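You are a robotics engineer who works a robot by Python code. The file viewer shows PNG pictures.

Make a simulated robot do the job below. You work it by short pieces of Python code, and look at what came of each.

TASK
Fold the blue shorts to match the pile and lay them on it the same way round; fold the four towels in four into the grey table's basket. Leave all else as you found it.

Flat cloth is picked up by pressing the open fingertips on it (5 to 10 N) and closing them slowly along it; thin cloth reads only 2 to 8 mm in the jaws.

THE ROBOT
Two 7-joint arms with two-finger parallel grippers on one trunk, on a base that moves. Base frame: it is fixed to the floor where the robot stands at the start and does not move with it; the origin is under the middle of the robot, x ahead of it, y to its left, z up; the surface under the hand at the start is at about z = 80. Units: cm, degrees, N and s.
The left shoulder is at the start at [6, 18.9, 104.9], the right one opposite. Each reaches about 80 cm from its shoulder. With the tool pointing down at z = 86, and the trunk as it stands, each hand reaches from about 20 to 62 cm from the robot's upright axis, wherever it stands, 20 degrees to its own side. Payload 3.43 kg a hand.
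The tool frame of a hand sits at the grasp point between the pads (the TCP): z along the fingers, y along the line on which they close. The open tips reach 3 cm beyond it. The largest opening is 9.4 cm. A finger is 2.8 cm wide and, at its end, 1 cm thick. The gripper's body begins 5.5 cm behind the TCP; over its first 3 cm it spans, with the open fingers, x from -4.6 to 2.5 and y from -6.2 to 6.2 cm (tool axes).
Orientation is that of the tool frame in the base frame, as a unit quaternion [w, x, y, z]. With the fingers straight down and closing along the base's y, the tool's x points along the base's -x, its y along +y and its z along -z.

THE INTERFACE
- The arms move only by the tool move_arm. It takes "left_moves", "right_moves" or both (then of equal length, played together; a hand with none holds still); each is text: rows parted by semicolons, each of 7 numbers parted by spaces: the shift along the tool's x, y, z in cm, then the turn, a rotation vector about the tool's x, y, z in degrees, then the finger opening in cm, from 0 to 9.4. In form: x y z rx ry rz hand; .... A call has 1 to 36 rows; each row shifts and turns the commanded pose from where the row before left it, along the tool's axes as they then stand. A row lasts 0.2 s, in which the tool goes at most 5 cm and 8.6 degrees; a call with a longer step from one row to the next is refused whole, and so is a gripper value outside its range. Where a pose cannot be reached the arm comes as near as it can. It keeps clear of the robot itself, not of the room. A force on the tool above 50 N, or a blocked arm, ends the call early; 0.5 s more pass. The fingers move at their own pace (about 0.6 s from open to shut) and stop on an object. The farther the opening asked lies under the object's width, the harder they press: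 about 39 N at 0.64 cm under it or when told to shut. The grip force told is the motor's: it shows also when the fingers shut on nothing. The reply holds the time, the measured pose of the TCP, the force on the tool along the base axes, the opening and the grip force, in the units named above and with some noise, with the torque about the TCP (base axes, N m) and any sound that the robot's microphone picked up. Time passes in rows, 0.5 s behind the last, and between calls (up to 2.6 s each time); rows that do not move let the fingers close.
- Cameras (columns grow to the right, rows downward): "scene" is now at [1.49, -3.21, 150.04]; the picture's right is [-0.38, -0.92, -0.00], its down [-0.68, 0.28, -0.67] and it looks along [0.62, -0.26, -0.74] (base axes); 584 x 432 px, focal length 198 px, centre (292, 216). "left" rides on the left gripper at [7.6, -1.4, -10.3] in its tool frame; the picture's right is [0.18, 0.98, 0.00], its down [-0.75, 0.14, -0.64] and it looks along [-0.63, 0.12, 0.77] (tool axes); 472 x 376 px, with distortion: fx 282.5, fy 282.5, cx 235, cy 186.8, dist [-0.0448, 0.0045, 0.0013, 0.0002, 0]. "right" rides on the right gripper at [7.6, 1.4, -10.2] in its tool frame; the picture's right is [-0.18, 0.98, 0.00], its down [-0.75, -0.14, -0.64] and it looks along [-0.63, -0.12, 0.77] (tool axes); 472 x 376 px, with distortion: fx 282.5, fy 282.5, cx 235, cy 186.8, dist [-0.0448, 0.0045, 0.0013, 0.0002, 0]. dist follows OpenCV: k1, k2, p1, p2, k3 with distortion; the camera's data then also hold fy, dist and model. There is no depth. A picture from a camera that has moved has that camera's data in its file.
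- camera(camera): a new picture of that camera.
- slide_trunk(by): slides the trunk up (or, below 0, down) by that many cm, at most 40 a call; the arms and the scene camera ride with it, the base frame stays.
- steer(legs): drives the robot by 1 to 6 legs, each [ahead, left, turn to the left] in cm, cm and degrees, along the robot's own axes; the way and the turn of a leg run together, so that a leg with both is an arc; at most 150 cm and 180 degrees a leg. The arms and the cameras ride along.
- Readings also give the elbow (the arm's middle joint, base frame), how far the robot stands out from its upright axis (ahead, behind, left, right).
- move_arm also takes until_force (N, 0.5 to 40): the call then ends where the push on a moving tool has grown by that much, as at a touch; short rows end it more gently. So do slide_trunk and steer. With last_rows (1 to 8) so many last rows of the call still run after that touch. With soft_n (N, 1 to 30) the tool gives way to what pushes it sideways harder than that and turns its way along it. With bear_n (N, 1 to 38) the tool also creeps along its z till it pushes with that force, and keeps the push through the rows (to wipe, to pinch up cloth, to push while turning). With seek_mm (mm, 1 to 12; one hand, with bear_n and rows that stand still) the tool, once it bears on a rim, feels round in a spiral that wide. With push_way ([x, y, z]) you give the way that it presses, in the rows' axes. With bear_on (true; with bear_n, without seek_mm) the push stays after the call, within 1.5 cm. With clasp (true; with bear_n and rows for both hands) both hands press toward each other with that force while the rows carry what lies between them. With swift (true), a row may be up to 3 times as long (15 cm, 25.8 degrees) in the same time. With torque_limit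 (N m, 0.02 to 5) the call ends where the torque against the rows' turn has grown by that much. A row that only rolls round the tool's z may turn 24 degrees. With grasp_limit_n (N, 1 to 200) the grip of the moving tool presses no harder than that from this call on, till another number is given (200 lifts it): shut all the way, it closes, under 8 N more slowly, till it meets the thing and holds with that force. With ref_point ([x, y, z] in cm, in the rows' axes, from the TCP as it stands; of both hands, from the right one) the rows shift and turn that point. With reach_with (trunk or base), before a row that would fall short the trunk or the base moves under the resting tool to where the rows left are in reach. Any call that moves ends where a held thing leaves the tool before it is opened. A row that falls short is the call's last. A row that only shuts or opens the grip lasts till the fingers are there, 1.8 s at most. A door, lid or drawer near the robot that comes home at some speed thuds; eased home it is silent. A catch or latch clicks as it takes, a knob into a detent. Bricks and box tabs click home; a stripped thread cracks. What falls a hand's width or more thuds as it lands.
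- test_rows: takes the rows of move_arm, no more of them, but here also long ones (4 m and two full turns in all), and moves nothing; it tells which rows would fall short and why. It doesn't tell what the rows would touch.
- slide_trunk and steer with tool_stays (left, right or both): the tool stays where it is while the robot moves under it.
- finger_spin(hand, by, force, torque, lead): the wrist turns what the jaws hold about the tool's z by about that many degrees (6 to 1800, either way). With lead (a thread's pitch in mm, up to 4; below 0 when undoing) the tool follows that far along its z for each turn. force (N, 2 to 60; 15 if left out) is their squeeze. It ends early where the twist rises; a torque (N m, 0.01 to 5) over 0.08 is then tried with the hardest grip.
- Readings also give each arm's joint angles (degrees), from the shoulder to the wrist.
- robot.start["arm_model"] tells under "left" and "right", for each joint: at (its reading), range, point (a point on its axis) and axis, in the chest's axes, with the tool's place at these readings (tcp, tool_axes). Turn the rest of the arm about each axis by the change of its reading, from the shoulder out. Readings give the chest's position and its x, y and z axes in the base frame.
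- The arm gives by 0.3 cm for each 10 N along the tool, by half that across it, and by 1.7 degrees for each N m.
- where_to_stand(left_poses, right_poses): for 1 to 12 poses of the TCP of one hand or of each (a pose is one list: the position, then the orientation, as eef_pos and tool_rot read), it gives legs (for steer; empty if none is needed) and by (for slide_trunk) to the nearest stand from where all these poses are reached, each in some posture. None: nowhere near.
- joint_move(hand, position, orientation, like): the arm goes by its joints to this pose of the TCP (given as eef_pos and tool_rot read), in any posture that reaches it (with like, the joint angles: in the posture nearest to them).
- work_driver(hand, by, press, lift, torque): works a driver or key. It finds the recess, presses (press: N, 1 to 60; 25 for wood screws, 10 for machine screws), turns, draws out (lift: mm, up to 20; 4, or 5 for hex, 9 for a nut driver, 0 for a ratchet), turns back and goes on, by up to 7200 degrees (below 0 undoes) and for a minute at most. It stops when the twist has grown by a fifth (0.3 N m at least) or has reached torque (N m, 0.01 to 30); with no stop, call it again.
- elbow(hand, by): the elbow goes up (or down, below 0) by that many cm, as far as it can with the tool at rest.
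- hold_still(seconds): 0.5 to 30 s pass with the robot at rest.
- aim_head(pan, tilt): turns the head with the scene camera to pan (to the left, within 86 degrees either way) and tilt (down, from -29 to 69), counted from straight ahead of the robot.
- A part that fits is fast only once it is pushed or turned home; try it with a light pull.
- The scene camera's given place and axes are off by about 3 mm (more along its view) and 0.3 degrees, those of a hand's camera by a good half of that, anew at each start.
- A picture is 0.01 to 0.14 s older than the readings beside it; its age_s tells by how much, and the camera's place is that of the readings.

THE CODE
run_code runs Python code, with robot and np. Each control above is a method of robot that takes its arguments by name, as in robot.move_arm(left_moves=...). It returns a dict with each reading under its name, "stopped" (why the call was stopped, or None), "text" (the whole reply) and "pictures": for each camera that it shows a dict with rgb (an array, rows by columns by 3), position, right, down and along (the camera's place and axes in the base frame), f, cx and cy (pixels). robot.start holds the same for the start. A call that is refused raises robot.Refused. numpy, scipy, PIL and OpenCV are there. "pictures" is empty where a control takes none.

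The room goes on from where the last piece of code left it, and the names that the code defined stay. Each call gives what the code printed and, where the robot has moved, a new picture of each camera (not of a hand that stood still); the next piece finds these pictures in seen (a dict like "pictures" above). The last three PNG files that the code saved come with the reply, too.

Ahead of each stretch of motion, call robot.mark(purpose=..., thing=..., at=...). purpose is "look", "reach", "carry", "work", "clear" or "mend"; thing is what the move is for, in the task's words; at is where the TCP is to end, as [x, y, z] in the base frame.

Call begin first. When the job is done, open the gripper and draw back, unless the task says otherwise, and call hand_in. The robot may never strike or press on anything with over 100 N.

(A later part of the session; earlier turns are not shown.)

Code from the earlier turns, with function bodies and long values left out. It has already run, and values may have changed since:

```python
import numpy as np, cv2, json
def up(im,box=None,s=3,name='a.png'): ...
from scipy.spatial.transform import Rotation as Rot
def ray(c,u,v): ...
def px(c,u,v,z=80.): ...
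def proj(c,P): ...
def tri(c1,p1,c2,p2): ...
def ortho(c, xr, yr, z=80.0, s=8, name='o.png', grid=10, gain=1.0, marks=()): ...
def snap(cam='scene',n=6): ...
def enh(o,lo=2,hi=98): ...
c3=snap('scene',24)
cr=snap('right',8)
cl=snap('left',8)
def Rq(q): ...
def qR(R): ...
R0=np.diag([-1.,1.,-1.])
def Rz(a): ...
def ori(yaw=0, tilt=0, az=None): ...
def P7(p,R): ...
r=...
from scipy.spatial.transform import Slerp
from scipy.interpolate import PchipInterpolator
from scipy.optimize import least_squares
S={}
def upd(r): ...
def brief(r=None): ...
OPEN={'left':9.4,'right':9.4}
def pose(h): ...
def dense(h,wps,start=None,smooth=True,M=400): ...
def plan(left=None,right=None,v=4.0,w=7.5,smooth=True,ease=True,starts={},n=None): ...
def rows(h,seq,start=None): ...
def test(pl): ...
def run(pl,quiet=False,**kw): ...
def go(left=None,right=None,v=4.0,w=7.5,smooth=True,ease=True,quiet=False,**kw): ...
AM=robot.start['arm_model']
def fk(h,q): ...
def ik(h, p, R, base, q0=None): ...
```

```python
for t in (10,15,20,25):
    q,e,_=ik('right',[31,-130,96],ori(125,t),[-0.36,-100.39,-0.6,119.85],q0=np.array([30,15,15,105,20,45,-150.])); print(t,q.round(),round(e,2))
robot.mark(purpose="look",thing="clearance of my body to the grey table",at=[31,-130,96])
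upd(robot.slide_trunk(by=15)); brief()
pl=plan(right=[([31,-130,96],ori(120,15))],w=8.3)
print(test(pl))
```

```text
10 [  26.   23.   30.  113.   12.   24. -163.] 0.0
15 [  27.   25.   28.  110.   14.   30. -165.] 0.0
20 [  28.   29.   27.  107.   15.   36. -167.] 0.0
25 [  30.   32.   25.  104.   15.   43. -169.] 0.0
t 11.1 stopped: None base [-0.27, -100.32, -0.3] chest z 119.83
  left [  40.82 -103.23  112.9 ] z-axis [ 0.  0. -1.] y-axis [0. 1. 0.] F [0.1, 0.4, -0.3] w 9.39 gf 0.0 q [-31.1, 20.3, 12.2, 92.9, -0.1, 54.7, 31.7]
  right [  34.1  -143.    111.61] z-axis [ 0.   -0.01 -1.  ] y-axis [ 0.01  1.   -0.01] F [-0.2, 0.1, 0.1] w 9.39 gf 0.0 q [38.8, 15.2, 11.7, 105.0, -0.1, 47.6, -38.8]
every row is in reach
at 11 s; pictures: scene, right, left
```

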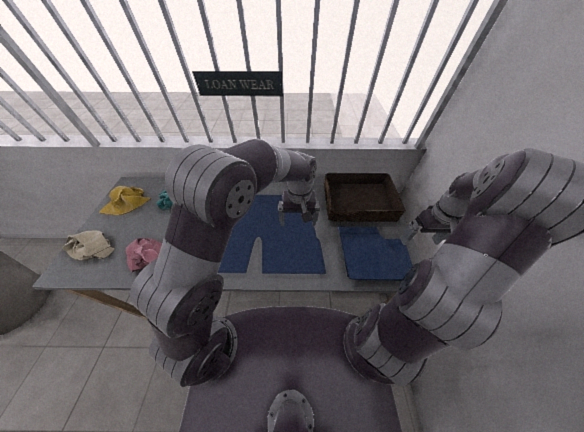

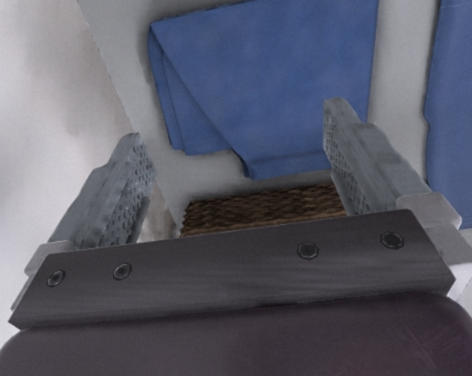

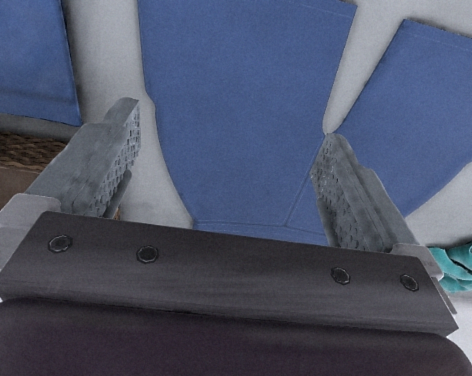

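```python
c4=snap('scene',8); cr4=snap('right',4); cl4=snap('left',4)
ortho(cr4,(24,70),(-165,-115),z=82.0,s=16,name='o.png',grid=5,gain=1.3)
ortho(cl4,(28,90),(-125,-50),z=80.3,s=14,name='b.png',grid=5,gain=1.3)
go(right=[([31,-130,97],ori(122,22))],w=8.3)
cb=snap('right',3); up(np.clip(cb['rgb']*1.4,0,255).astype(np.uint8),None,2,'a.png')
```

```text
t 15.3 stopped: None base [-0.27, -100.32, -0.3] chest z 119.83
  left [  40.81 -103.22  112.93] z-axis [ 0.  0. -1.] y-axis [0. 1. 0.] F [0.0, 0.2, -0.1] w 9.39 gf 0.0 q [-31.1, 20.3, 12.1, 92.8, -0.1, 54.7, 31.7]
  right [  30.79 -129.85   97.17] z-axis [-0.2   0.32 -0.93] y-axis [-0.85 -0.53 -0.  ] F [-0.4, 0.2, 0.4] w 9.39 gf 0.0 q [29.5, 25.3, 28.9, 106.5, 16.2, 39.9, -166.3]
  >> right joints allow a turn about the tool's z of: [340.0, 0.0]
at 15 s; pictures: scene, right, o.png, b.png, a.png
```

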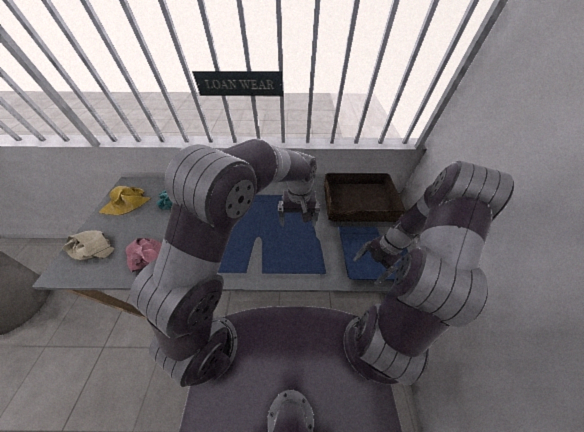

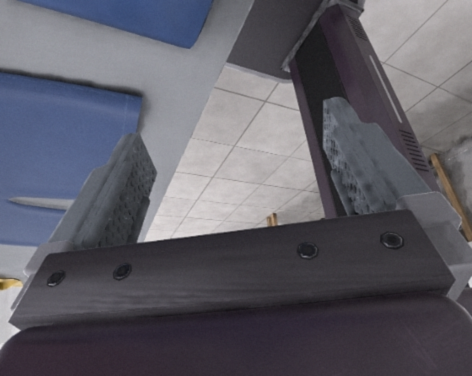

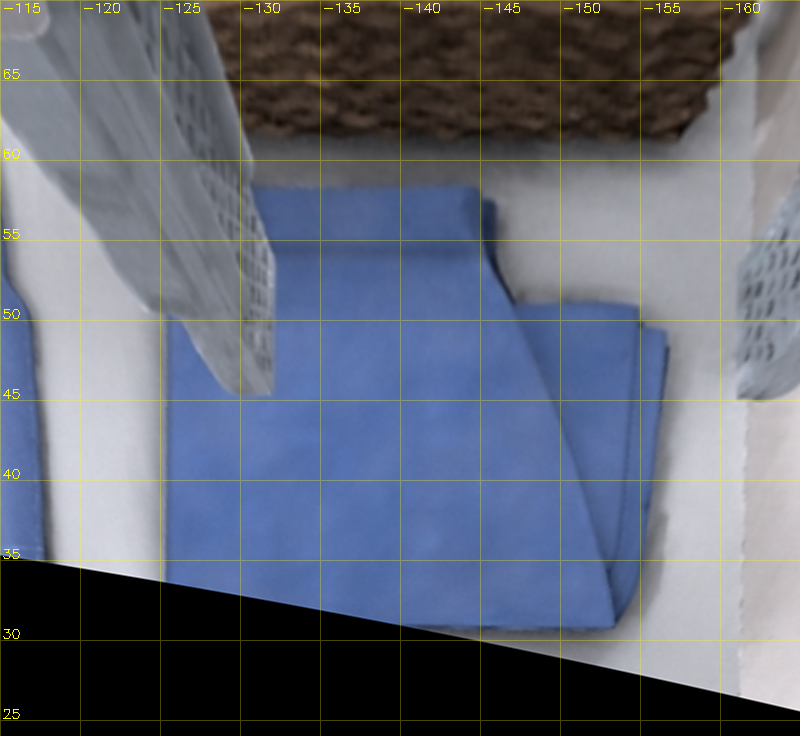

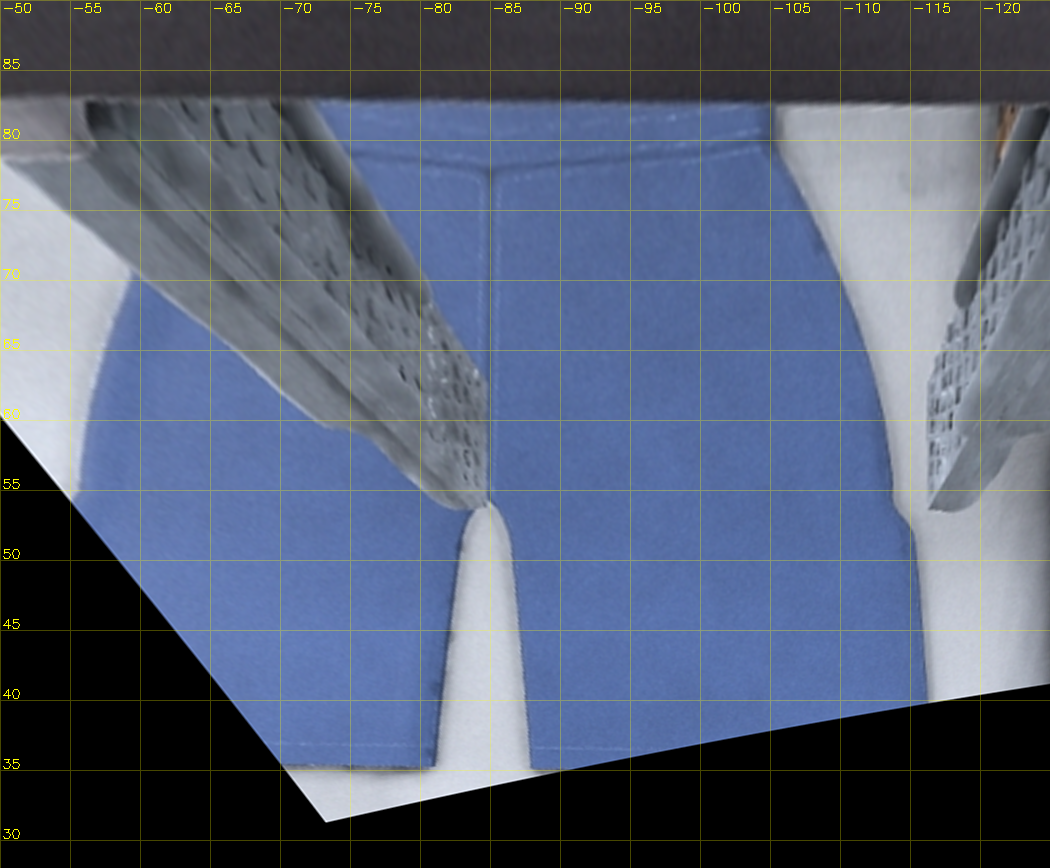

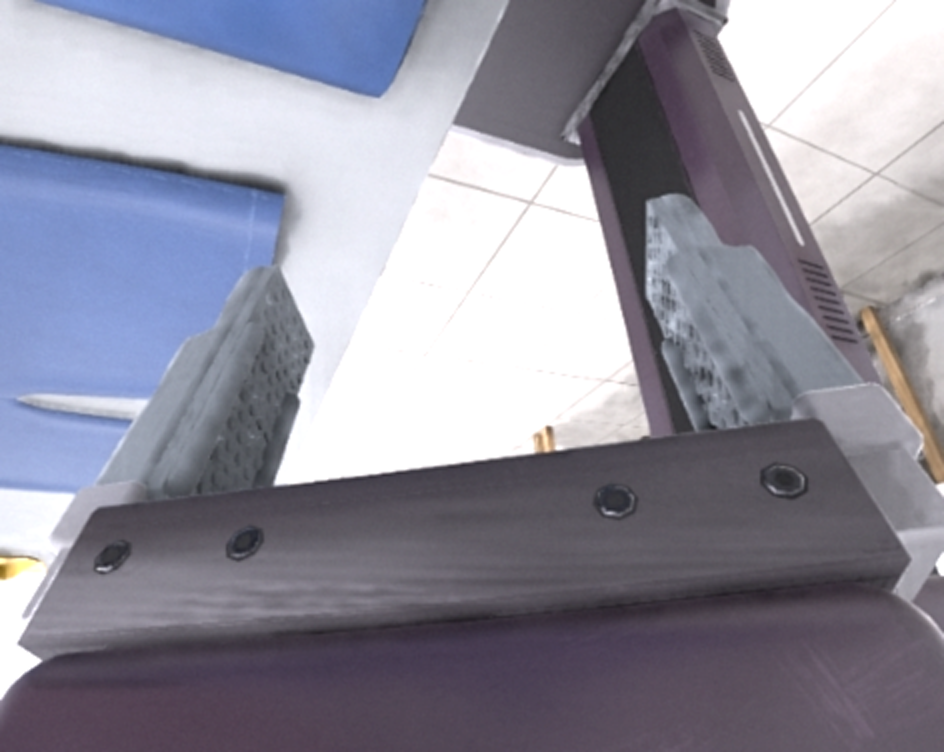

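```python
print(cb['position'])
o=np.array([-0.36,-100.39,0])
for nm,(u,v) in dict(lf_bot=(580,130),lf_top=(645,435),rf_bot=(640,45),rf2=(672,14),rf_mid=(690,195),rr_bot=(715,35),rr_top=(880,380),base_l=(455,127),base_l2=(570,162),stripe=(740,110),stripe2=(802,245)).items():
    d=ray(cb,u/2,v/2); print(nm,'az',np.degrees(np.arctan2(d[1],d[0])).round(1),[ (px(cb,u/2,v/2,z)-o).round(1)[:2] for z in (10,20,30,60,80)])
for nm,(u,v) in dict(top=(645,437),top2=(880,385)).items():
    d=ray(cb,u/2,v/2); print(nm,[ (cb['position']+d*t-o).round(1) for t in (50,60,70)])
# table edge
for (u,v) in [(510,0),(455,127),(385,265),(275,485)]: print(px(cb,u/2,v/2,80).round(1))
```

```text
[  35.23 -139.81  103.82]
lf_bot az 132.5 [array([-18.5,  19.6]), array([-12.7,  13.3]), array([-6.9,  7. ]), array([ 10.3, -11.9]), array([ 21.9, -24.4])]
lf_top az 131.7 [array([-137.7,  155. ]), array([-119.2,  134.3]), array([-100.7,  113.5]), array([-45.3,  51.4]), array([-8.4,  9.9])]
rf_bot az 143.8 [array([-19.1,   0.6]), array([-13.3,  -3.6]), array([-7.5, -7.9]), array([ 10. , -20.7]), array([ 21.7, -29.2])]
rf2 az 149.2 [array([-20.9,  -5.8]), array([-14.9,  -9.4]), array([ -8.9, -13. ]), array([  9.2, -23.7]), array([ 21.2, -30.9])]
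rf_mid az 143.2 [array([-52.3,  26.3]), array([-43. ,  19.3]), array([-33.6,  12.3]), array([-5.5, -8.7]), array([ 13.3, -22.7])]
rr_bot az 152.9 [array([-30.5,  -5.6]), array([-23.4,  -9.2]), array([-16.4, -12.8]), array([  4.7, -23.6]), array([ 18.8, -30.8])]
rr_top az 153.0 [array([-201.1,   81.3]), array([-175.9,   68.4]), array([-150.6,   55.5]), array([-75. ,  16.9]), array([-24.5,  -8.8])]
base_l az 114.5 [array([ 5.3, 27.1]), array([ 8.5, 20. ]), array([11.8, 12.9]), array([21.4, -8.3]), array([ 27.9, -22.5])]
base_l2 az 130.2 [array([-20.7,  27.3]), array([-14.7,  20.2]), array([-8.7, 13.1]), array([ 9.3, -8.3]), array([ 21.3, -22.5])]
stripe az 151.8 [array([-46.3,   4.5]), array([-37.5,  -0.1]), array([-28.8,  -4.8]), array([ -2.6, -18.9]), array([ 14.8, -28.3])]
stripe2 az 151.7 [array([-94.2,  30.4]), array([-80.4,  23. ]), array([-66.6,  15.5]), array([-25.1,  -6.8]), array([  2.6, -21.7])]
top [array([ 4.3, -4.2, 87. ]), array([-2. ,  2.8, 83.7]), array([-8.2,  9.8, 80.3])]
top2 [array([ -6.5, -17.8,  87.5]), array([-14.9, -13.5,  84.2]), array([-23.3,  -9.2,  81. ])]
[  27.6 -129.4   80. ]
[  27.5 -122.9   80. ]
[  28.1 -111.6   80. ]
[ 30.8 -63.8  80. ]
at 15 s; pictures: none, as the robot has not moved
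```

```python
ortho(c4,(25,100),(-130,-45),z=80.3,s=12,name='o.png',grid=5,gain=1.6)
def segd(a,b,c,d):
    s=np.linspace(0,1,7)[:,None]; A=a+(b-a)*s; C=c+(d-c)*s
    return np.min(np.linalg.norm(A[:,None]-C[None],axis=-1))
def caps(pts,R):
    tcp=pts[7]
    return [(pts[0],pts[1],7.5),(pts[1],pts[2],7.5),(pts[2],pts[3],7),(pts[3],pts[5],5.5),(pts[5],tcp-R[:,2]*9,4.5),
            (tcp-R[:,2]*7.5-R[:,1]*4,tcp-R[:,2]*7.5+R[:,1]*4,4),(tcp-R[:,2]*11,tcp-R[:,2]*11+R[:,0]*8,2.8),(tcp-R[:,2]*5,tcp+R[:,2]*3,2)]
def chestd(cp,base):
    B=Rz(base[2]); o=np.array([base[0],base[1],base[3]]); m=1e9
    for a,b,r in cp[3:]:
        for s in np.linspace(0,1,5):
            p=B.T@(a+(b-a)*s-o); d=np.maximum(0,np.maximum(np.array([-23,-21,-26])-p,p-np.array([14,21,-10])))
            m=min(m,np.linalg.norm(d)-r)
    return m
def evalp(base,L,Rr):
    ql,el,pl=ik('left',*L,base); qr,er,pr=ik('right',*Rr,base)
    cl=caps(pl,L[1]); cr=caps(pr,Rr[1])
    d=min(segd(a[0],a[1],b[0],b[1])-a[2]-b[2] for a in cl for b in cr)
    return round(el,1),round(er,1),round(d,1),round(min(chestd(cl,base),chestd(cr,base)),1)
import itertools,time
t0=time.time()
st=(([82.3,-69,83],ori(0,15)),([37,-56,83],ori(0,0)))
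mid=(([82.3,-85,93],ori(0,15)),([37,-85,101],ori(0,0)))
en=(([82.3,-99,84],ori(0,15)),([37,-112,84],ori(0,0)))
for x0,y0,h in itertools.product((10,16),(-45,-55,-65,-75,-85),(-40,-55)):
    b=[x0,y0,h,119.8]
    print(b,[tuple(float(v) for v in evalp(b,*k)) for k in (st,mid,en)])
print(time.time()-t0)
```

```text
[10, -45, -40, 119.8] [(3.2, 0.0, 1.8, 4.8), (9.6, 0.0, 17.1, 18.9), (19.6, 2.3, 22.0, 16.9)]
[10, -45, -55, 119.8] [(0.0, 0.0, 0.8, 3.1), (5.8, 0.0, 15.3, 18.9), (15.4, 5.4, 22.8, 17.4)]
[10, -55, -40, 119.8] [(0.0, 0.0, -2.2, -1.6), (4.4, 0.0, 12.7, 17.2), (13.4, 0.0, 22.5, 17.3)]
[10, -55, -55, 119.8] [(0.0, 0.0, -3.5, -4.0), (1.1, 0.0, 11.7, 18.8), (9.4, 0.4, 22.4, 17.3)]
[10, -65, -40, 119.8] [(0.0, 0.0, -5.9, -5.4), (0.3, 0.0, 8.5, 10.8), (7.8, 0.0, 22.8, 17.4)]
[10, -65, -55, 119.8] [(0.0, 0.0, -11.1, -3.3), (0.0, 0.0, 7.2, 10.6), (4.1, 0.0, 21.5, 17.2)]
[10, -75, -40, 119.8] [(0.0, 0.0, -11.0, -2.2), (0.0, 0.0, 3.4, 4.5), (3.0, 0.0, 21.4, 17.3)]
[10, -75, -55, 119.8] [(0.0, 0.0, -8.6, -2.5), (0.0, 0.0, 1.1, 2.4), (0.0, 0.0, 19.7, 18.2)]
[10, -85, -40, 119.8] [(0.0, 1.5, -9.9, -3.1), (0.0, 0.0, -3.0, -0.5), (0.0, 0.0, 17.8, 15.1)]
[10, -85, -55, 119.8] [(0.0, 2.0, -4.2, -3.3), (0.0, 0.0, -6.4, -2.6), (0.0, 0.0, 14.9, 14.5)]
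[16, -45, -40, 119.8] [(0.0, 0.0, 2.9, 0.2), (6.4, 0.0, 18.4, 18.8), (16.6, 0.3, 21.5, 16.5)]
[16, -45, -55, 119.8] [(0.0, 0.0, 2.9, -0.3), (2.8, 0.0, 17.5, 19.9), (12.5, 3.1, 22.8, 17.5)]
[16, -55, -40, 119.8] [(0.0, 0.0, -0.8, -3.3), (1.3, 0.0, 14.7, 12.6), (10.2, 0.0, 22.1, 17.0)]
[16, -55, -55, 119.8] [(0.0, 0.0, -5.0, -5.5), (0.0, 0.0, 13.8, 15.3), (6.2, 0.0, 22.7, 17.3)]
[16, -65, -40, 119.8] [(0.0, 0.0, -8.4, -5.5), (0.0, 0.0, 11.0, 6.3), (4.4, 0.0, 22.6, 17.3)]
[16, -65, -55, 119.8] [(0.0, 0.0, -11.6, -5.5), (0.0, 0.0, 9.6, 7.2), (0.7, 0.0, 22.3, 17.2)]
[16, -75, -40, 119.8] [(0.0, 0.0, -11.1, -2.6), (0.0, 0.0, 5.4, 0.4), (0.0, 0.0, 22.7, 16.9)]
[16, -75, -55, 119.8] [(0.0, 0.0, -5.5, -2.7), (0.0, 0.0, 0.8, -1.0), (0.0, 0.0, 20.1, 18.6)]
[16, -85, -40, 119.8] [(0.0, 0.0, -7.0, -2.3), (0.0, 0.0, -3.4, -4.0), (0.0, 0.0, 17.9, 10.5)]
[16, -85, -55, 119.8] [(0.0, 0.0, -1.8, -3.9), (0.0, 0.0, -8.3, -4.3), (0.0, 0.0, 15.7, 12.8)]
3.910855770111084
at 15 s; pictures: o.png
```

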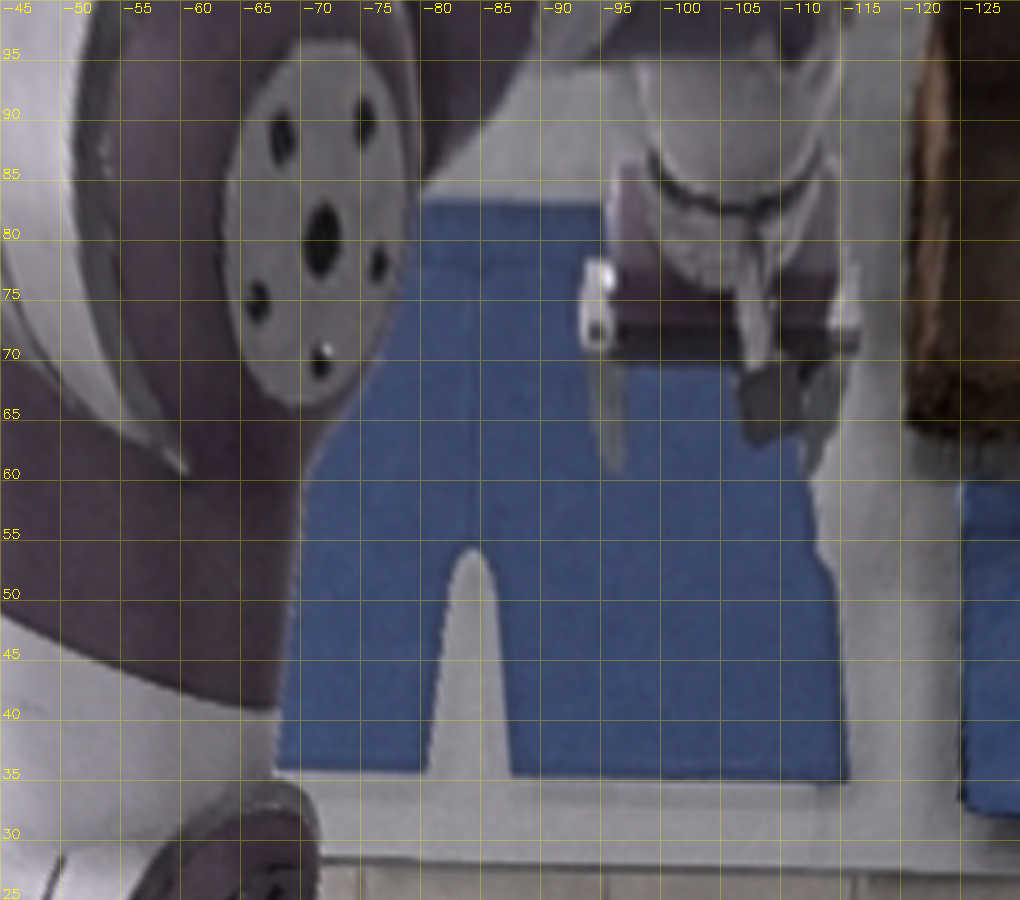

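```python
for cz in (120,125):
  for x0,y0,h in itertools.product((16,20),(-38,-44),(-45,-55,-62)):
    b=[x0,y0,h,cz]; b2=[x0,y0-24,h,cz]
    st=(([82.3,-68.5,83],ori(0,25)),([37,-55,83],ori(0,0)))
    m1=(([82.3,-73,91],ori(0,25)),([37,-73,99],ori(0,0)))
    en=(([82.3,-101,84],ori(0,25)),([37,-113,84],ori(0,0)))
    print(b,[tuple(float(v) for v in evalp(bb,*k)) for bb,k in ((b,st),(b,m1),(b2,en))])
```

```text
[16, -38, -45, 120] [(0.0, 0.0, 4.6, 4.4), (1.0, 0.0, 14.9, 17.1), (4.6, 0.0, 22.6, 17.1)]
[16, -38, -55, 120] [(0.0, 0.0, 5.3, 4.6), (0.0, 0.0, 14.2, 19.3), (2.0, 0.0, 22.5, 17.0)]
[16, -38, -62, 120] [(0.0, 0.0, 4.8, 4.1), (0.0, 0.0, 14.0, 19.2), (0.4, 0.0, 21.6, 16.9)]
[16, -44, -45, 120] [(0.0, 0.0, 2.3, 0.2), (0.0, 0.0, 13.0, 12.9), (1.1, 0.0, 22.7, 17.1)]
[16, -44, -55, 120] [(0.0, 0.0, 2.4, -0.3), (0.0, 0.0, 12.9, 14.4), (0.0, 0.0, 21.9, 18.1)]
[16, -44, -62, 120] [(0.0, 0.0, 1.7, -1.0), (0.0, 0.0, 12.6, 13.9), (0.0, 0.0, 20.4, 18.0)]
[20, -38, -45, 120] [(0.0, 0.0, 6.1, 1.6), (0.0, 0.0, 16.0, 14.3), (2.7, 0.0, 22.4, 16.9)]
[20, -38, -55, 120] [(0.0, 0.0, 5.7, 2.3), (0.0, 0.0, 15.8, 17.0), (0.1, 0.0, 22.7, 17.1)]
[20, -38, -62, 120] [(0.0, 0.0, 4.6, 2.4), (0.0, 0.0, 15.7, 17.4), (0.0, 0.0, 22.2, 18.1)]
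[20, -44, -45, 120] [(0.0, 0.0, 4.1, -2.7), (0.0, 0.0, 14.8, 10.1), (0.0, 0.0, 22.6, 18.1)]
[20, -44, -55, 120] [(0.0, 0.0, 2.7, -2.6), (0.0, 0.0, 14.7, 12.1), (0.0, 0.0, 22.2, 18.0)]
[20, -44, -62, 120] [(0.0, 0.0, 1.5, -2.8), (0.0, 0.0, 14.3, 12.1), (0.0, 0.0, 21.2, 17.2)]
[16, -38, -45, 125] [(1.4, 0.0, 5.0, 6.0), (1.8, 0.0, 15.2, 17.1), (5.9, 0.0, 22.7, 16.2)]
[16, -38, -55, 125] [(0.0, 0.0, 4.8, 5.0), (0.0, 0.0, 14.2, 18.4), (3.4, 0.0, 22.4, 16.1)]
[16, -38, -62, 125] [(0.0, 0.0, 4.5, 3.7), (0.0, 0.0, 14.1, 18.7), (1.7, 0.0, 21.5, 16.0)]
[16, -44, -45, 125] [(0.0, 0.0, 2.2, 2.5), (0.0, 0.0, 13.1, 12.9), (2.5, 0.0, 22.7, 16.2)]
[16, -44, -55, 125] [(0.0, 0.0, 2.0, 0.5), (0.0, 0.0, 13.2, 14.4), (0.0, 0.0, 21.9, 16.1)]
[16, -44, -62, 125] [(0.0, 0.0, 1.2, -0.9), (0.0, 0.0, 12.9, 13.9), (0.0, 0.0, 20.5, 18.0)]
[20, -38, -45, 125] [(0.0, 0.0, 5.3, 3.9), (0.0, 0.0, 16.0, 14.3), (4.0, 0.0, 22.4, 16.0)]
[20, -38, -55, 125] [(0.0, 0.0, 5.4, 3.4), (0.0, 0.0, 15.9, 17.0), (1.4, 0.0, 22.7, 16.2)]
[20, -38, -62, 125] [(0.0, 0.0, 4.2, 2.8), (0.0, 0.0, 15.8, 17.4), (0.0, 0.0, 22.0, 16.5)]
[20, -44, -45, 125] [(0.0, 0.0, 1.3, 0.2), (0.0, 0.0, 14.9, 10.1), (0.4, 0.0, 22.7, 16.1)]
[20, -44, -55, 125] [(0.0, 0.0, 2.4, -1.1), (0.0, 0.0, 14.8, 12.1), (0.0, 0.0, 22.4, 18.5)]
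[20, -44, -62, 125] [(0.0, 0.0, 1.1, -2.1), (0.0, 0.0, 14.4, 12.1), (0.0, 0.0, 21.2, 18.9)]
at 15 s; pictures: none, as the robot has not moved
```

```python
def base():
    c=np.array(S['chest axes']); p=S['chest position']; return np.array([p[0],p[1],np.degrees(np.arctan2(c[1][0],c[0][0])),p[2]])
def leg_to(x,y,h):
    b=S['robot x, y, heading']; th=np.radians(h-b[2]); d=(Rz(b[2]).T@np.array([x-b[0],y-b[1],0]))[:2]
    if abs(th)>1e-3:
        V=np.array([[np.sin(th),-(1-np.cos(th))],[1-np.cos(th),np.sin(th)]])/th; d=np.linalg.solve(V,d)
    return [round(float(d[0]),2),round(float(d[1]),2),round(float(h-b[2]),2)]
lg=leg_to(18,-38,-56); print(lg)
robot.mark(purpose="reach",thing="the blue shorts' left edge",at=[38.5,-73.7,113])
upd(robot.steer(legs=[lg])); brief(); print(base(),S['stands out'])
upd(robot.aim_head(pan=12,tilt=58))
c=snap('scene',6); ortho(c,(20,100),(-130,-20),z=80.3,s=10,name='o.png',grid=5,gain=1.5)
```

```text
[-13.83, 66.14, -55.7]
t 18.9 stopped: None base [17.67, -38.01, -55.7] chest z 119.82
  left [ 39.23 -73.47 112.95] z-axis [ 0.  0. -1.] y-axis [0.82 0.57 0.  ] F [-0.2, 0.1, -0.2] w 9.39 gf 0.0 q [-31.1, 20.4, 12.1, 92.7, -0.1, 54.7, 31.7]
  right [ 11.61 -80.49  97.25] z-axis [ 0.15  0.34 -0.93] y-axis [-0.92  0.4  -0.  ] F [0.1, 0.5, 0.5] w 9.39 gf 0.2 q [29.5, 25.4, 28.8, 106.4, 16.2, 40.0, -166.2]
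  >> cut short: leg 1
[ 17.98       -38.07        55.80457688 119.82      ] [47.0, 24.0, 28.0, 42.0]
at 20 s; pictures: scene, right, left, o.png
```

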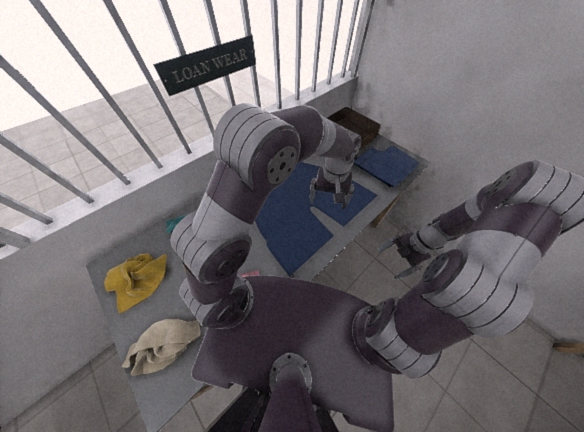

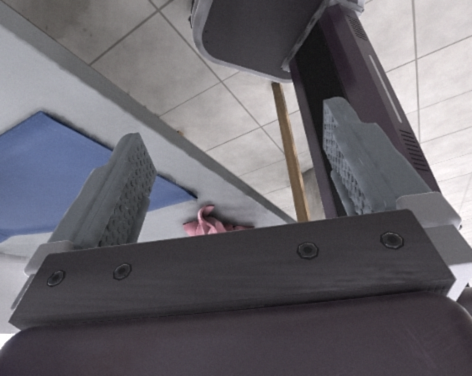

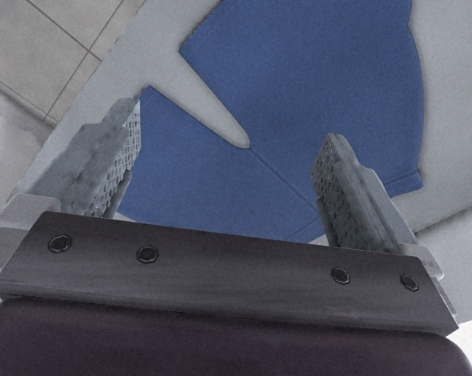

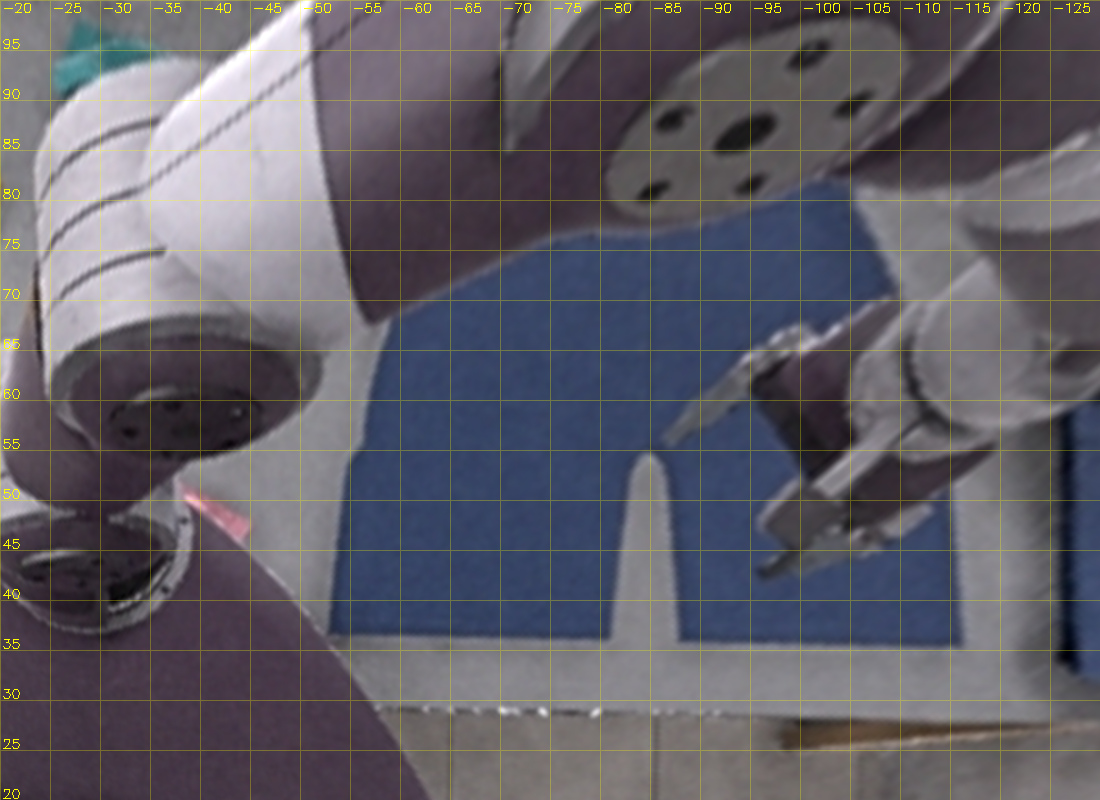

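```python
def base():
    c=np.array(S['chest axes']); p=S['chest position']; return np.array([p[0],p[1],np.degrees(np.arctan2(c[0][1],c[0][0])),p[2]])
cl=snap('left',4); cr=snap('right',4)
ortho(cl,(28,92),(-122,-45),z=80.3,s=14,name='o.png',grid=5,gain=1.4)
ortho(cr,(24,60),(-80,-30),z=80.3,s=16,name='b.png',grid=5,gain=1.4)
print(px(cl,422,186,80.3),px(cr,196,197,80.3))
pl=plan(left=[([65,-70,105],ori(-25,12),7),([80.5,-68.5,90],ori(0,22),5)],right=[([26,-64,98],ori(30,8),7),([37.3,-55.5,90],ori(0,0),5)])
print(test(pl),len(pl['left']))
```

```text
[ 85.63928942 -66.31965036  80.3       ] [ 36.23508013 -53.78350765  80.3       ]
every row is in reach 14
at 20 s; pictures: scene, o.png, b.png
```

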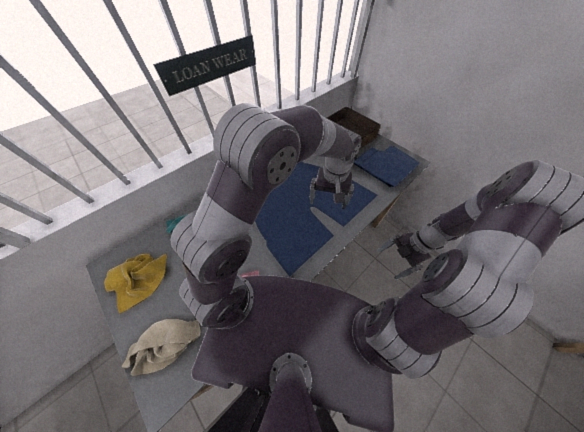

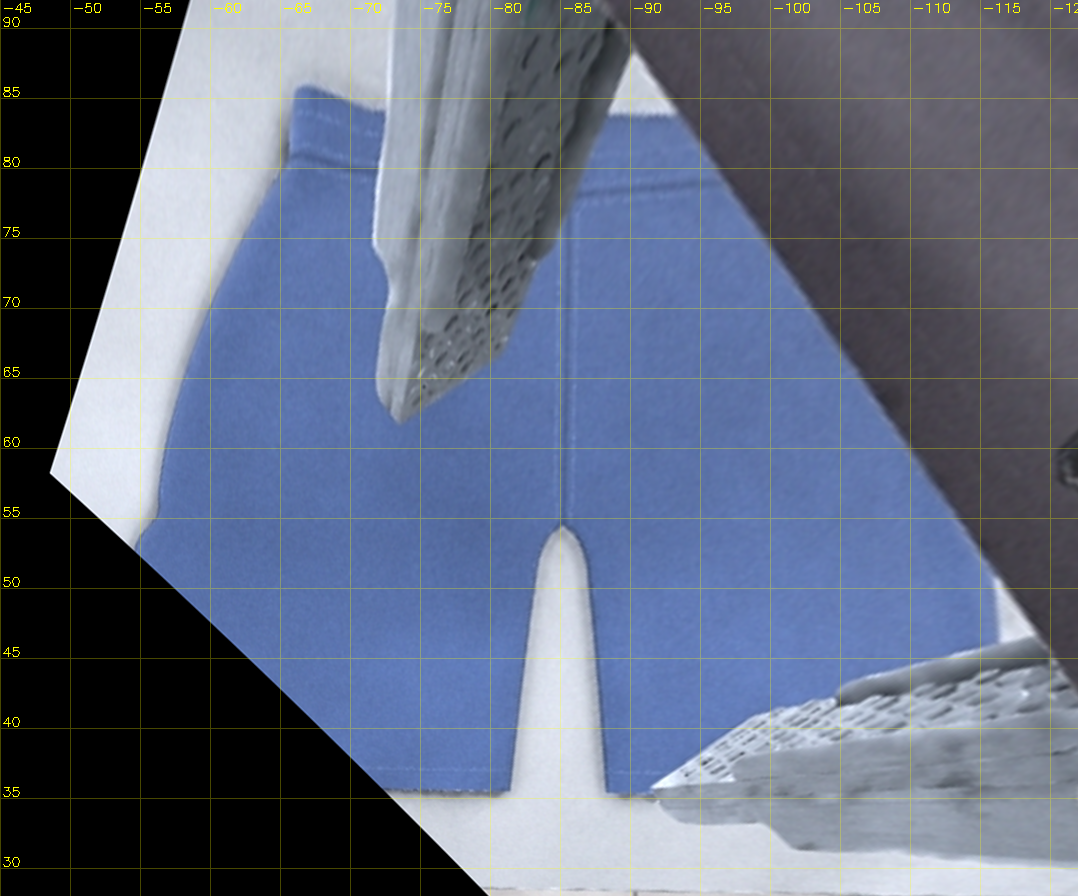

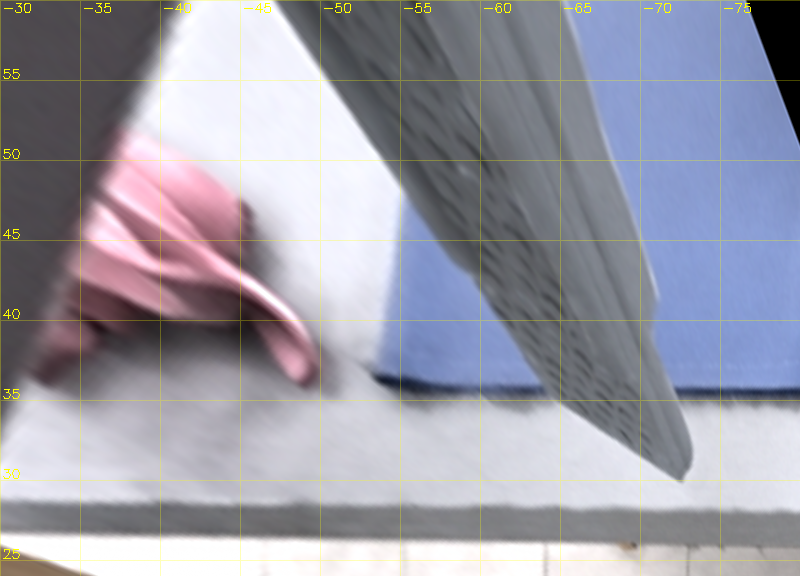

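```python
robot.mark(purpose="reach",thing="the blue shorts' waist and hem corners",at=[81,-69,88])
pl=plan(left=[([65,-70,105],ori(-25,12),7),([80.5,-69,87.5],ori(0,22),5)],right=[([26,-65,98],ori(30,8),7),([37.8,-56.6,88],ori(0,0),5)])
run(pl)
cl=snap('left',4); cr=snap('right',4)
ortho(cl,(72,95),(-82,-56),z=80.3,s=28,name='o.png',grid=2,gain=1.2,marks=[pose('left')[0]])
ortho(cr,(27,50),(-70,-44),z=80.3,s=28,name='b.png',grid=2,gain=1.2,marks=[pose('right')[0]])
```

```text
t 25.1 stopped: None base [17.63, -38.05, -55.7] chest z 120.4
  left [ 80.55 -68.93  87.59] z-axis [ 0.37 -0.   -0.93] y-axis [-0.  1. -0.] F [-0.8, -0.8, 0.1] w 4.9 gf 0.1 q [10.3, 66.3, 18.4, 54.0, -32.7, 29.4, 72.5]
  right [ 37.93 -56.45  88.03] z-axis [ 0.01  0.   -1.  ] y-axis [-0.  1.  0.] F [0.1, 0.1, 0.1] w 5.12 gf 0.0 q [-50.7, 60.9, -10.6, 129.1, 72.0, 0.2, -77.1]
  >> left joints allow a turn about the tool's z of: [240.0, -100.0]
  >> right joints allow a turn about the tool's z of: [190.0, -180.0]
at 25 s; pictures: scene, right, left, o.png, b.png
```

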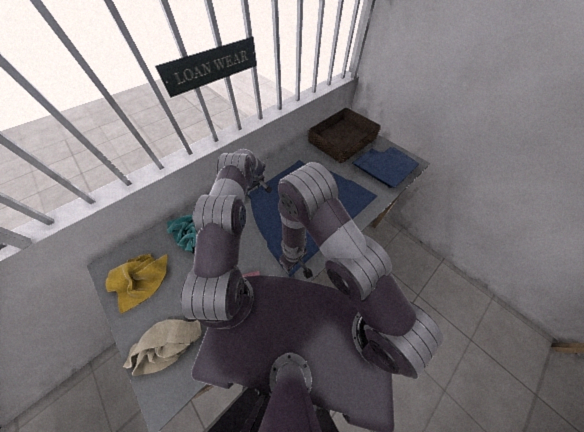

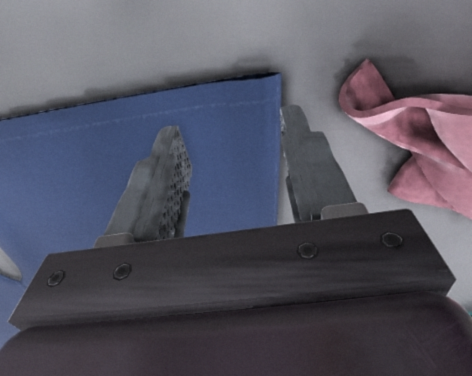

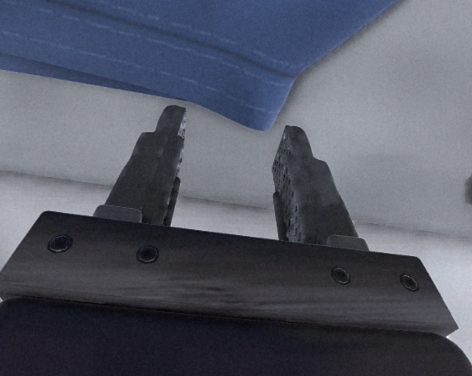

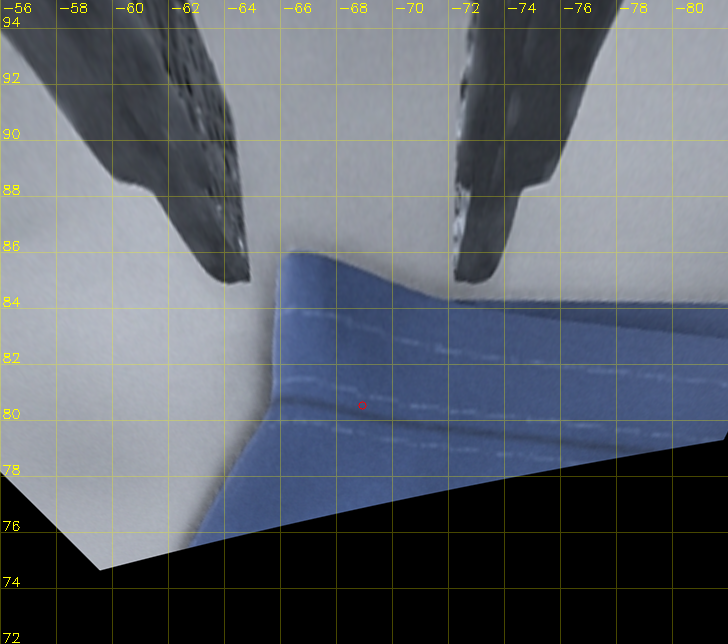

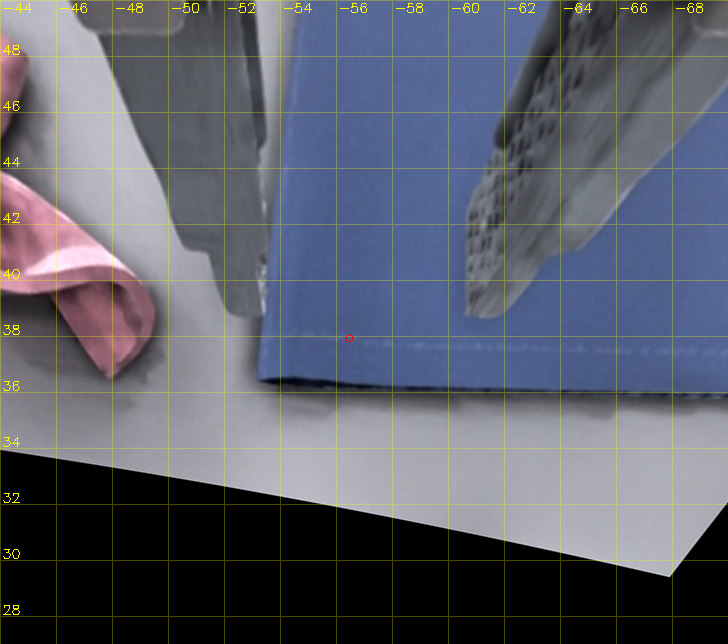

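```python
robot.mark(purpose="reach",thing="the blue shorts' waist and hem corners",at=[81,-68.8,83.4])
go(left=[([80.7,-68.8,84.6],ori(0,22),5)],right=[([38.0,-56.4,84.4],ori(0,0),5)],v=2.0,quiet=True)
def still(hs,n,ws=None,**kw):
    a={}
    for h in hs:
        w=[OPEN[h]]*n if ws is None else ws
        a[h+'_moves']='; '.join('0 0 0 0 0 0 %.2f'%x for x in w); OPEN[h]=w[-1]
    r=upd(robot.move_arm(**a,**kw)); return r
r=still(['left','right'],6,bear_n=7); brief()
```

```text
t 27.9 stopped: None base [17.63, -38.05, -55.7] chest z 118.75
  left [ 80.79 -68.79  84.35] z-axis [ 0.37 -0.   -0.93] y-axis [-0.  1. -0.] F [-0.8, -0.5, 0.6] w 4.9 gf 0.1 q [10.6, 69.1, 18.2, 51.8, -33.0, 29.0, 72.7]
  right [ 37.86 -56.5   84.37] z-axis [-0. -0. -1.] y-axis [-0.  1. -0.] F [-0.2, 0.2, 0.0] w 5.12 gf 0.1 q [-50.9, 56.3, 5.5, 118.4, 71.7, -0.3, -76.7]
  >> right hand out of reach, approached as far as the arm can: row 1 (row 1: the arm can't take that pose from this posture; short by 0.0 cm and 0.0 degrees)
  >> left joints allow a turn about the tool's z of: [240.0, -100.0]
  >> right joints allow a turn about the tool's z of: [340.0, -330.0]
at 28 s; pictures: scene, right, left
```

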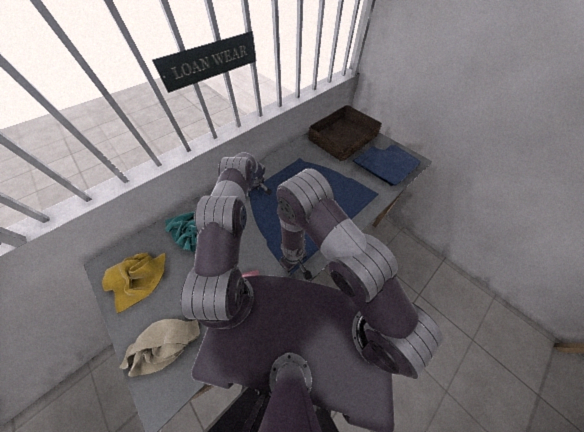

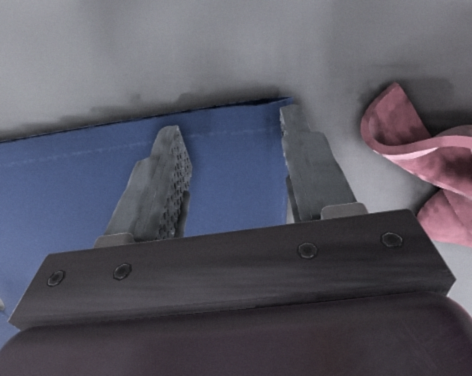

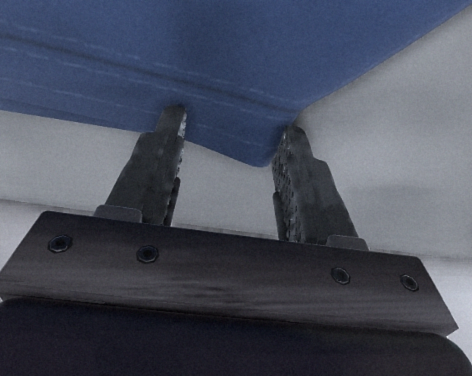

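```python
robot.mark(purpose="reach",thing="the blue shorts' hem corner",at=[37.9,-56.5,84.4])
print(S['right_elbow'])
upd(robot.elbow(hand='right',by=-2.5)); brief(); print(S['right_elbow'])
```

```text
[34.33, -56.0, 131.99]
t 28.4 stopped: None base [17.63, -38.05, -55.7] chest z 118.75
  left [ 80.73 -68.84  84.42] z-axis [ 0.37 -0.   -0.93] y-axis [-0.  1. -0.] F [-0.7, -0.5, 0.8] w 4.9 gf 0.1 q [10.5, 69.0, 18.2, 51.8, -33.0, 29.0, 72.7]
  right [ 37.85 -56.51  84.37] z-axis [-0.01 -0.   -1.  ] y-axis [-0.  1. -0.] F [-0.1, 0.2, -0.1] w 5.12 gf 0.0 q [-50.9, 56.4, 5.4, 118.4, 71.7, -0.3, -76.7]
  >> right hand out of reach, approached as far as the arm can: row 1
[34.3, -56.11, 132.0]
at 28 s; pictures: scene
```

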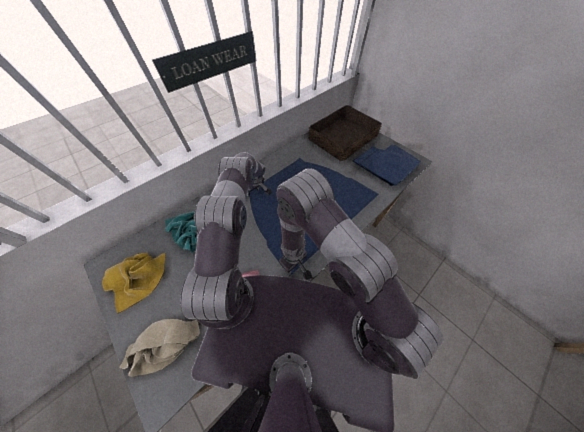

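```python
p,R=pose('right')
for nm,wp in dict(down=[(p+[0,0,-1.2],R)],up=[(p+[0,0,3],R)],tin=[(p,ori(0,8,180))],tout=[(p,ori(0,8,0))],tl=[(p,ori(0,8,90))],tr=[(p,ori(0,8,-90))],
   lift=[(p+[0,-3,6],R),(p+[0,-16,15],R)]).items():
    print(nm,test(plan(right=wp,v=1.5,w=2.5)))
print(robot.test_rows(right_moves='0 0 0 0 0 0 5')['text'])
```

```text
down every row is in reach
up every row is in reach
tin every row is in reach
tout every row is in reach
tl every row is in reach
tr every row is in reach
lift every row is in reach
every row is in reach
at 28 s; pictures: scene
```

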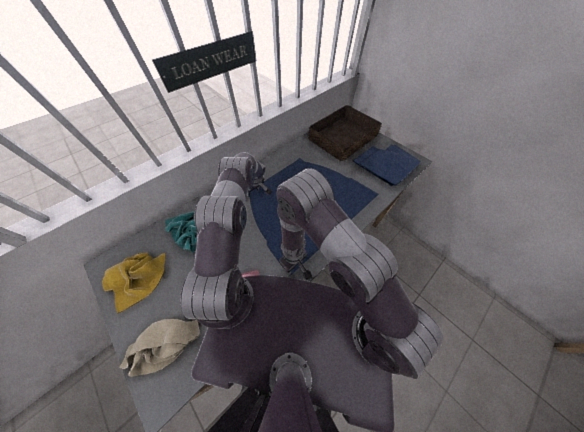

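```python
go(right=[([38.3,-56.5,84.2],ori(0,7,180),5)],w=3.0)
```

```text
t 31.7 stopped: None base [17.63, -38.05, -55.7] chest z 121.75
  left [ 80.76 -68.86  84.4 ] z-axis [ 0.37 -0.   -0.93] y-axis [ 0.  1. -0.] F [-0.7, -0.4, 0.3] w 4.9 gf 0.1 q [10.5, 74.7, 17.4, 47.6, -33.6, 28.6, 73.3]
  right [ 37.91 -56.54  84.14] z-axis [-0.04  0.   -1.  ] y-axis [-0.  1.  0.] F [0.0, -0.2, 0.0] w 5.12 gf 0.0 q [-50.8, 71.7, -12.4, 122.7, 72.6, -0.2, -77.7]
  >> right joints allow a turn about the tool's z of: [0.0, 0.0]
at 32 s; pictures: scene
```

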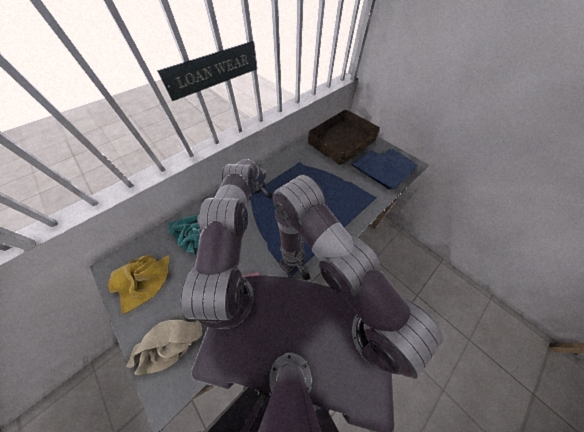

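```python
b=base(); q0=np.array(S['right_joint angles'])
q,e,_=ik('right',[38,-56.45,86.0],ori(0,0),b,q0=np.array([-50.8,40,45,85,0,10,-5.])); print(q.round(1),e)
B=Rz(b[2]); o=np.array([b[0],b[1],b[3]])
for s in np.linspace(0,1,7):
    a,Rm,_=fk('right',q0+(q-q0)*s); print((B@a+o).round(2),(B@Rm)[:,2].round(2))
```

```text
[-50.6  36.3  47.3  89.6   0.8   6.8  -5.9] 0.00019929921555722404
[ 38.09 -56.45  84.29] [-0.03 -0.   -1.  ]
[ 38.88 -56.17  84.78] [-0.02  0.01 -1.  ]
[ 39.29 -55.95  85.2 ] [-0.01  0.03 -1.  ]
[ 39.35 -55.84  85.55] [-0.    0.03 -1.  ]
[ 39.11 -55.87  85.8 ] [-0.    0.03 -1.  ]
[ 38.64 -56.08  85.95] [-0.    0.02 -1.  ]
[ 38.   -56.45  86.  ] [-0. -0. -1.]
at 32 s; pictures: none, as the robot has not moved
```

```python
robot.mark(purpose="mend",thing="right wrist posture over the shorts' hem",at=[38,-56.45,85.6])
upd(robot.joint_move(hand='right',position=[38,-56.45,85.6],orientation=qR(ori(0,0)),like=[float(x) for x in q])); brief()
```

```text
t 33.8 stopped: None base [17.63, -38.05, -55.7] chest z 119.19
  left [ 80.71 -68.83  84.45] z-axis [ 0.37 -0.   -0.93] y-axis [-0.  1. -0.] F [-1.1, -0.5, 0.2] w 4.9 gf 0.1 q [10.5, 69.6, 18.4, 51.1, -33.1, 29.0, 72.8]
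  right [ 37.99 -56.42  85.64] z-axis [ 0.01  0.   -1.  ] y-axis [-0.  1.  0.] F [0.1, 0.3, 0.0] w 5.12 gf 0.1 q [-50.9, 71.7, -27.9, 135.8, 82.5, 0.1, -87.5]
at 34 s; pictures: scene, right
```

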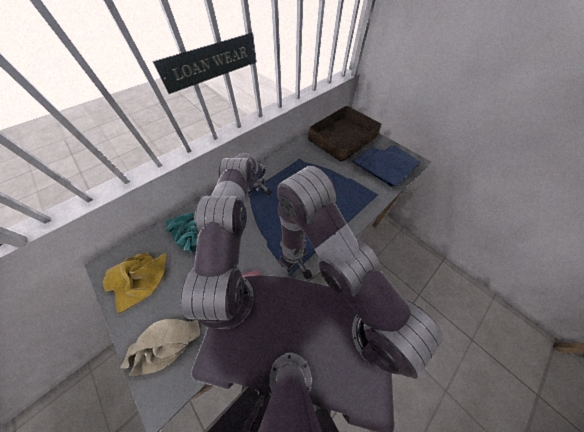

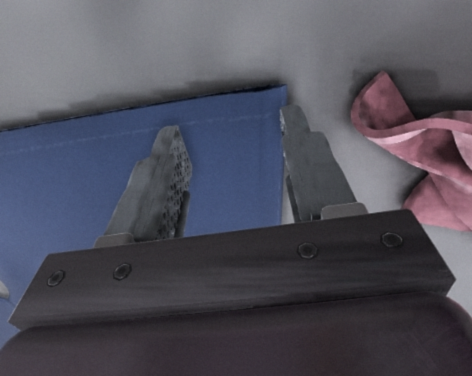

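```python
robot.mark(purpose="reach",thing="the blue shorts' hem and waist corners",at=[38,-56.4,83.2])
r=go(right=[([38,-56.4,82.4],ori(0,0),5)],v=0.35,ease=False,until_force=6)
r=still(['left'],7,bear_n=7,bear_on=True); brief()
```

```text
t 37.9 stopped: stopped in row 10 (right hand): the force on the tool changed by as much as was asked; the commanded pose now lies on the row's line, as far along as the tool got base [17.63, -38.05, -55.7] chest z 117.92
  left [ 80.65 -68.82  84.17] z-axis [ 0.37 -0.   -0.93] y-axis [ 0.  1. -0.] F [-0.9, -0.4, 0.8] w 4.9 gf 0.1 q [10.5, 67.7, 18.8, 52.4, -32.9, 29.2, 72.6]
  right [ 38.07 -56.42  83.46] z-axis [-0. -0. -1.] y-axis [-0.  1. -0.] F [-0.4, -0.1, 1.6] w 4.93 gf 0.1 q [-51.1, 73.5, -27.9, 134.4, 116.8, -0.2, -121.6]
  >> right joints allow a turn about the tool's z of: [0.0, 0.0]
  >> stopped in row 10 (right hand): the force on the tool changed by as much as was asked; the commanded pose now lies on the row's line, as far along as the tool got
t 39.5 stopped: None base [17.63, -38.05, -55.7] chest z 117.94
  left [ 80.8  -68.82  83.98] z-axis [ 0.37 -0.01 -0.93] y-axis [ 0.    1.   -0.01] F [-3.1, 0.3, 6.8] w 4.9 gf 0.1 q [10.7, 68.6, 18.4, 51.7, -32.3, 29.1, 71.8]
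  right [ 38.05 -56.39  83.48] z-axis [-0. -0. -1.] y-axis [-0.  1. -0.] F [0.6, -0.6, 1.3] w 4.93 gf 0.4 q [-51.0, 73.5, -27.8, 134.3, 116.8, -0.2, -121.6]
  >> left joints allow a turn about the tool's z of: [240.0, -110.0]
at 39 s; pictures: scene, right, left
```

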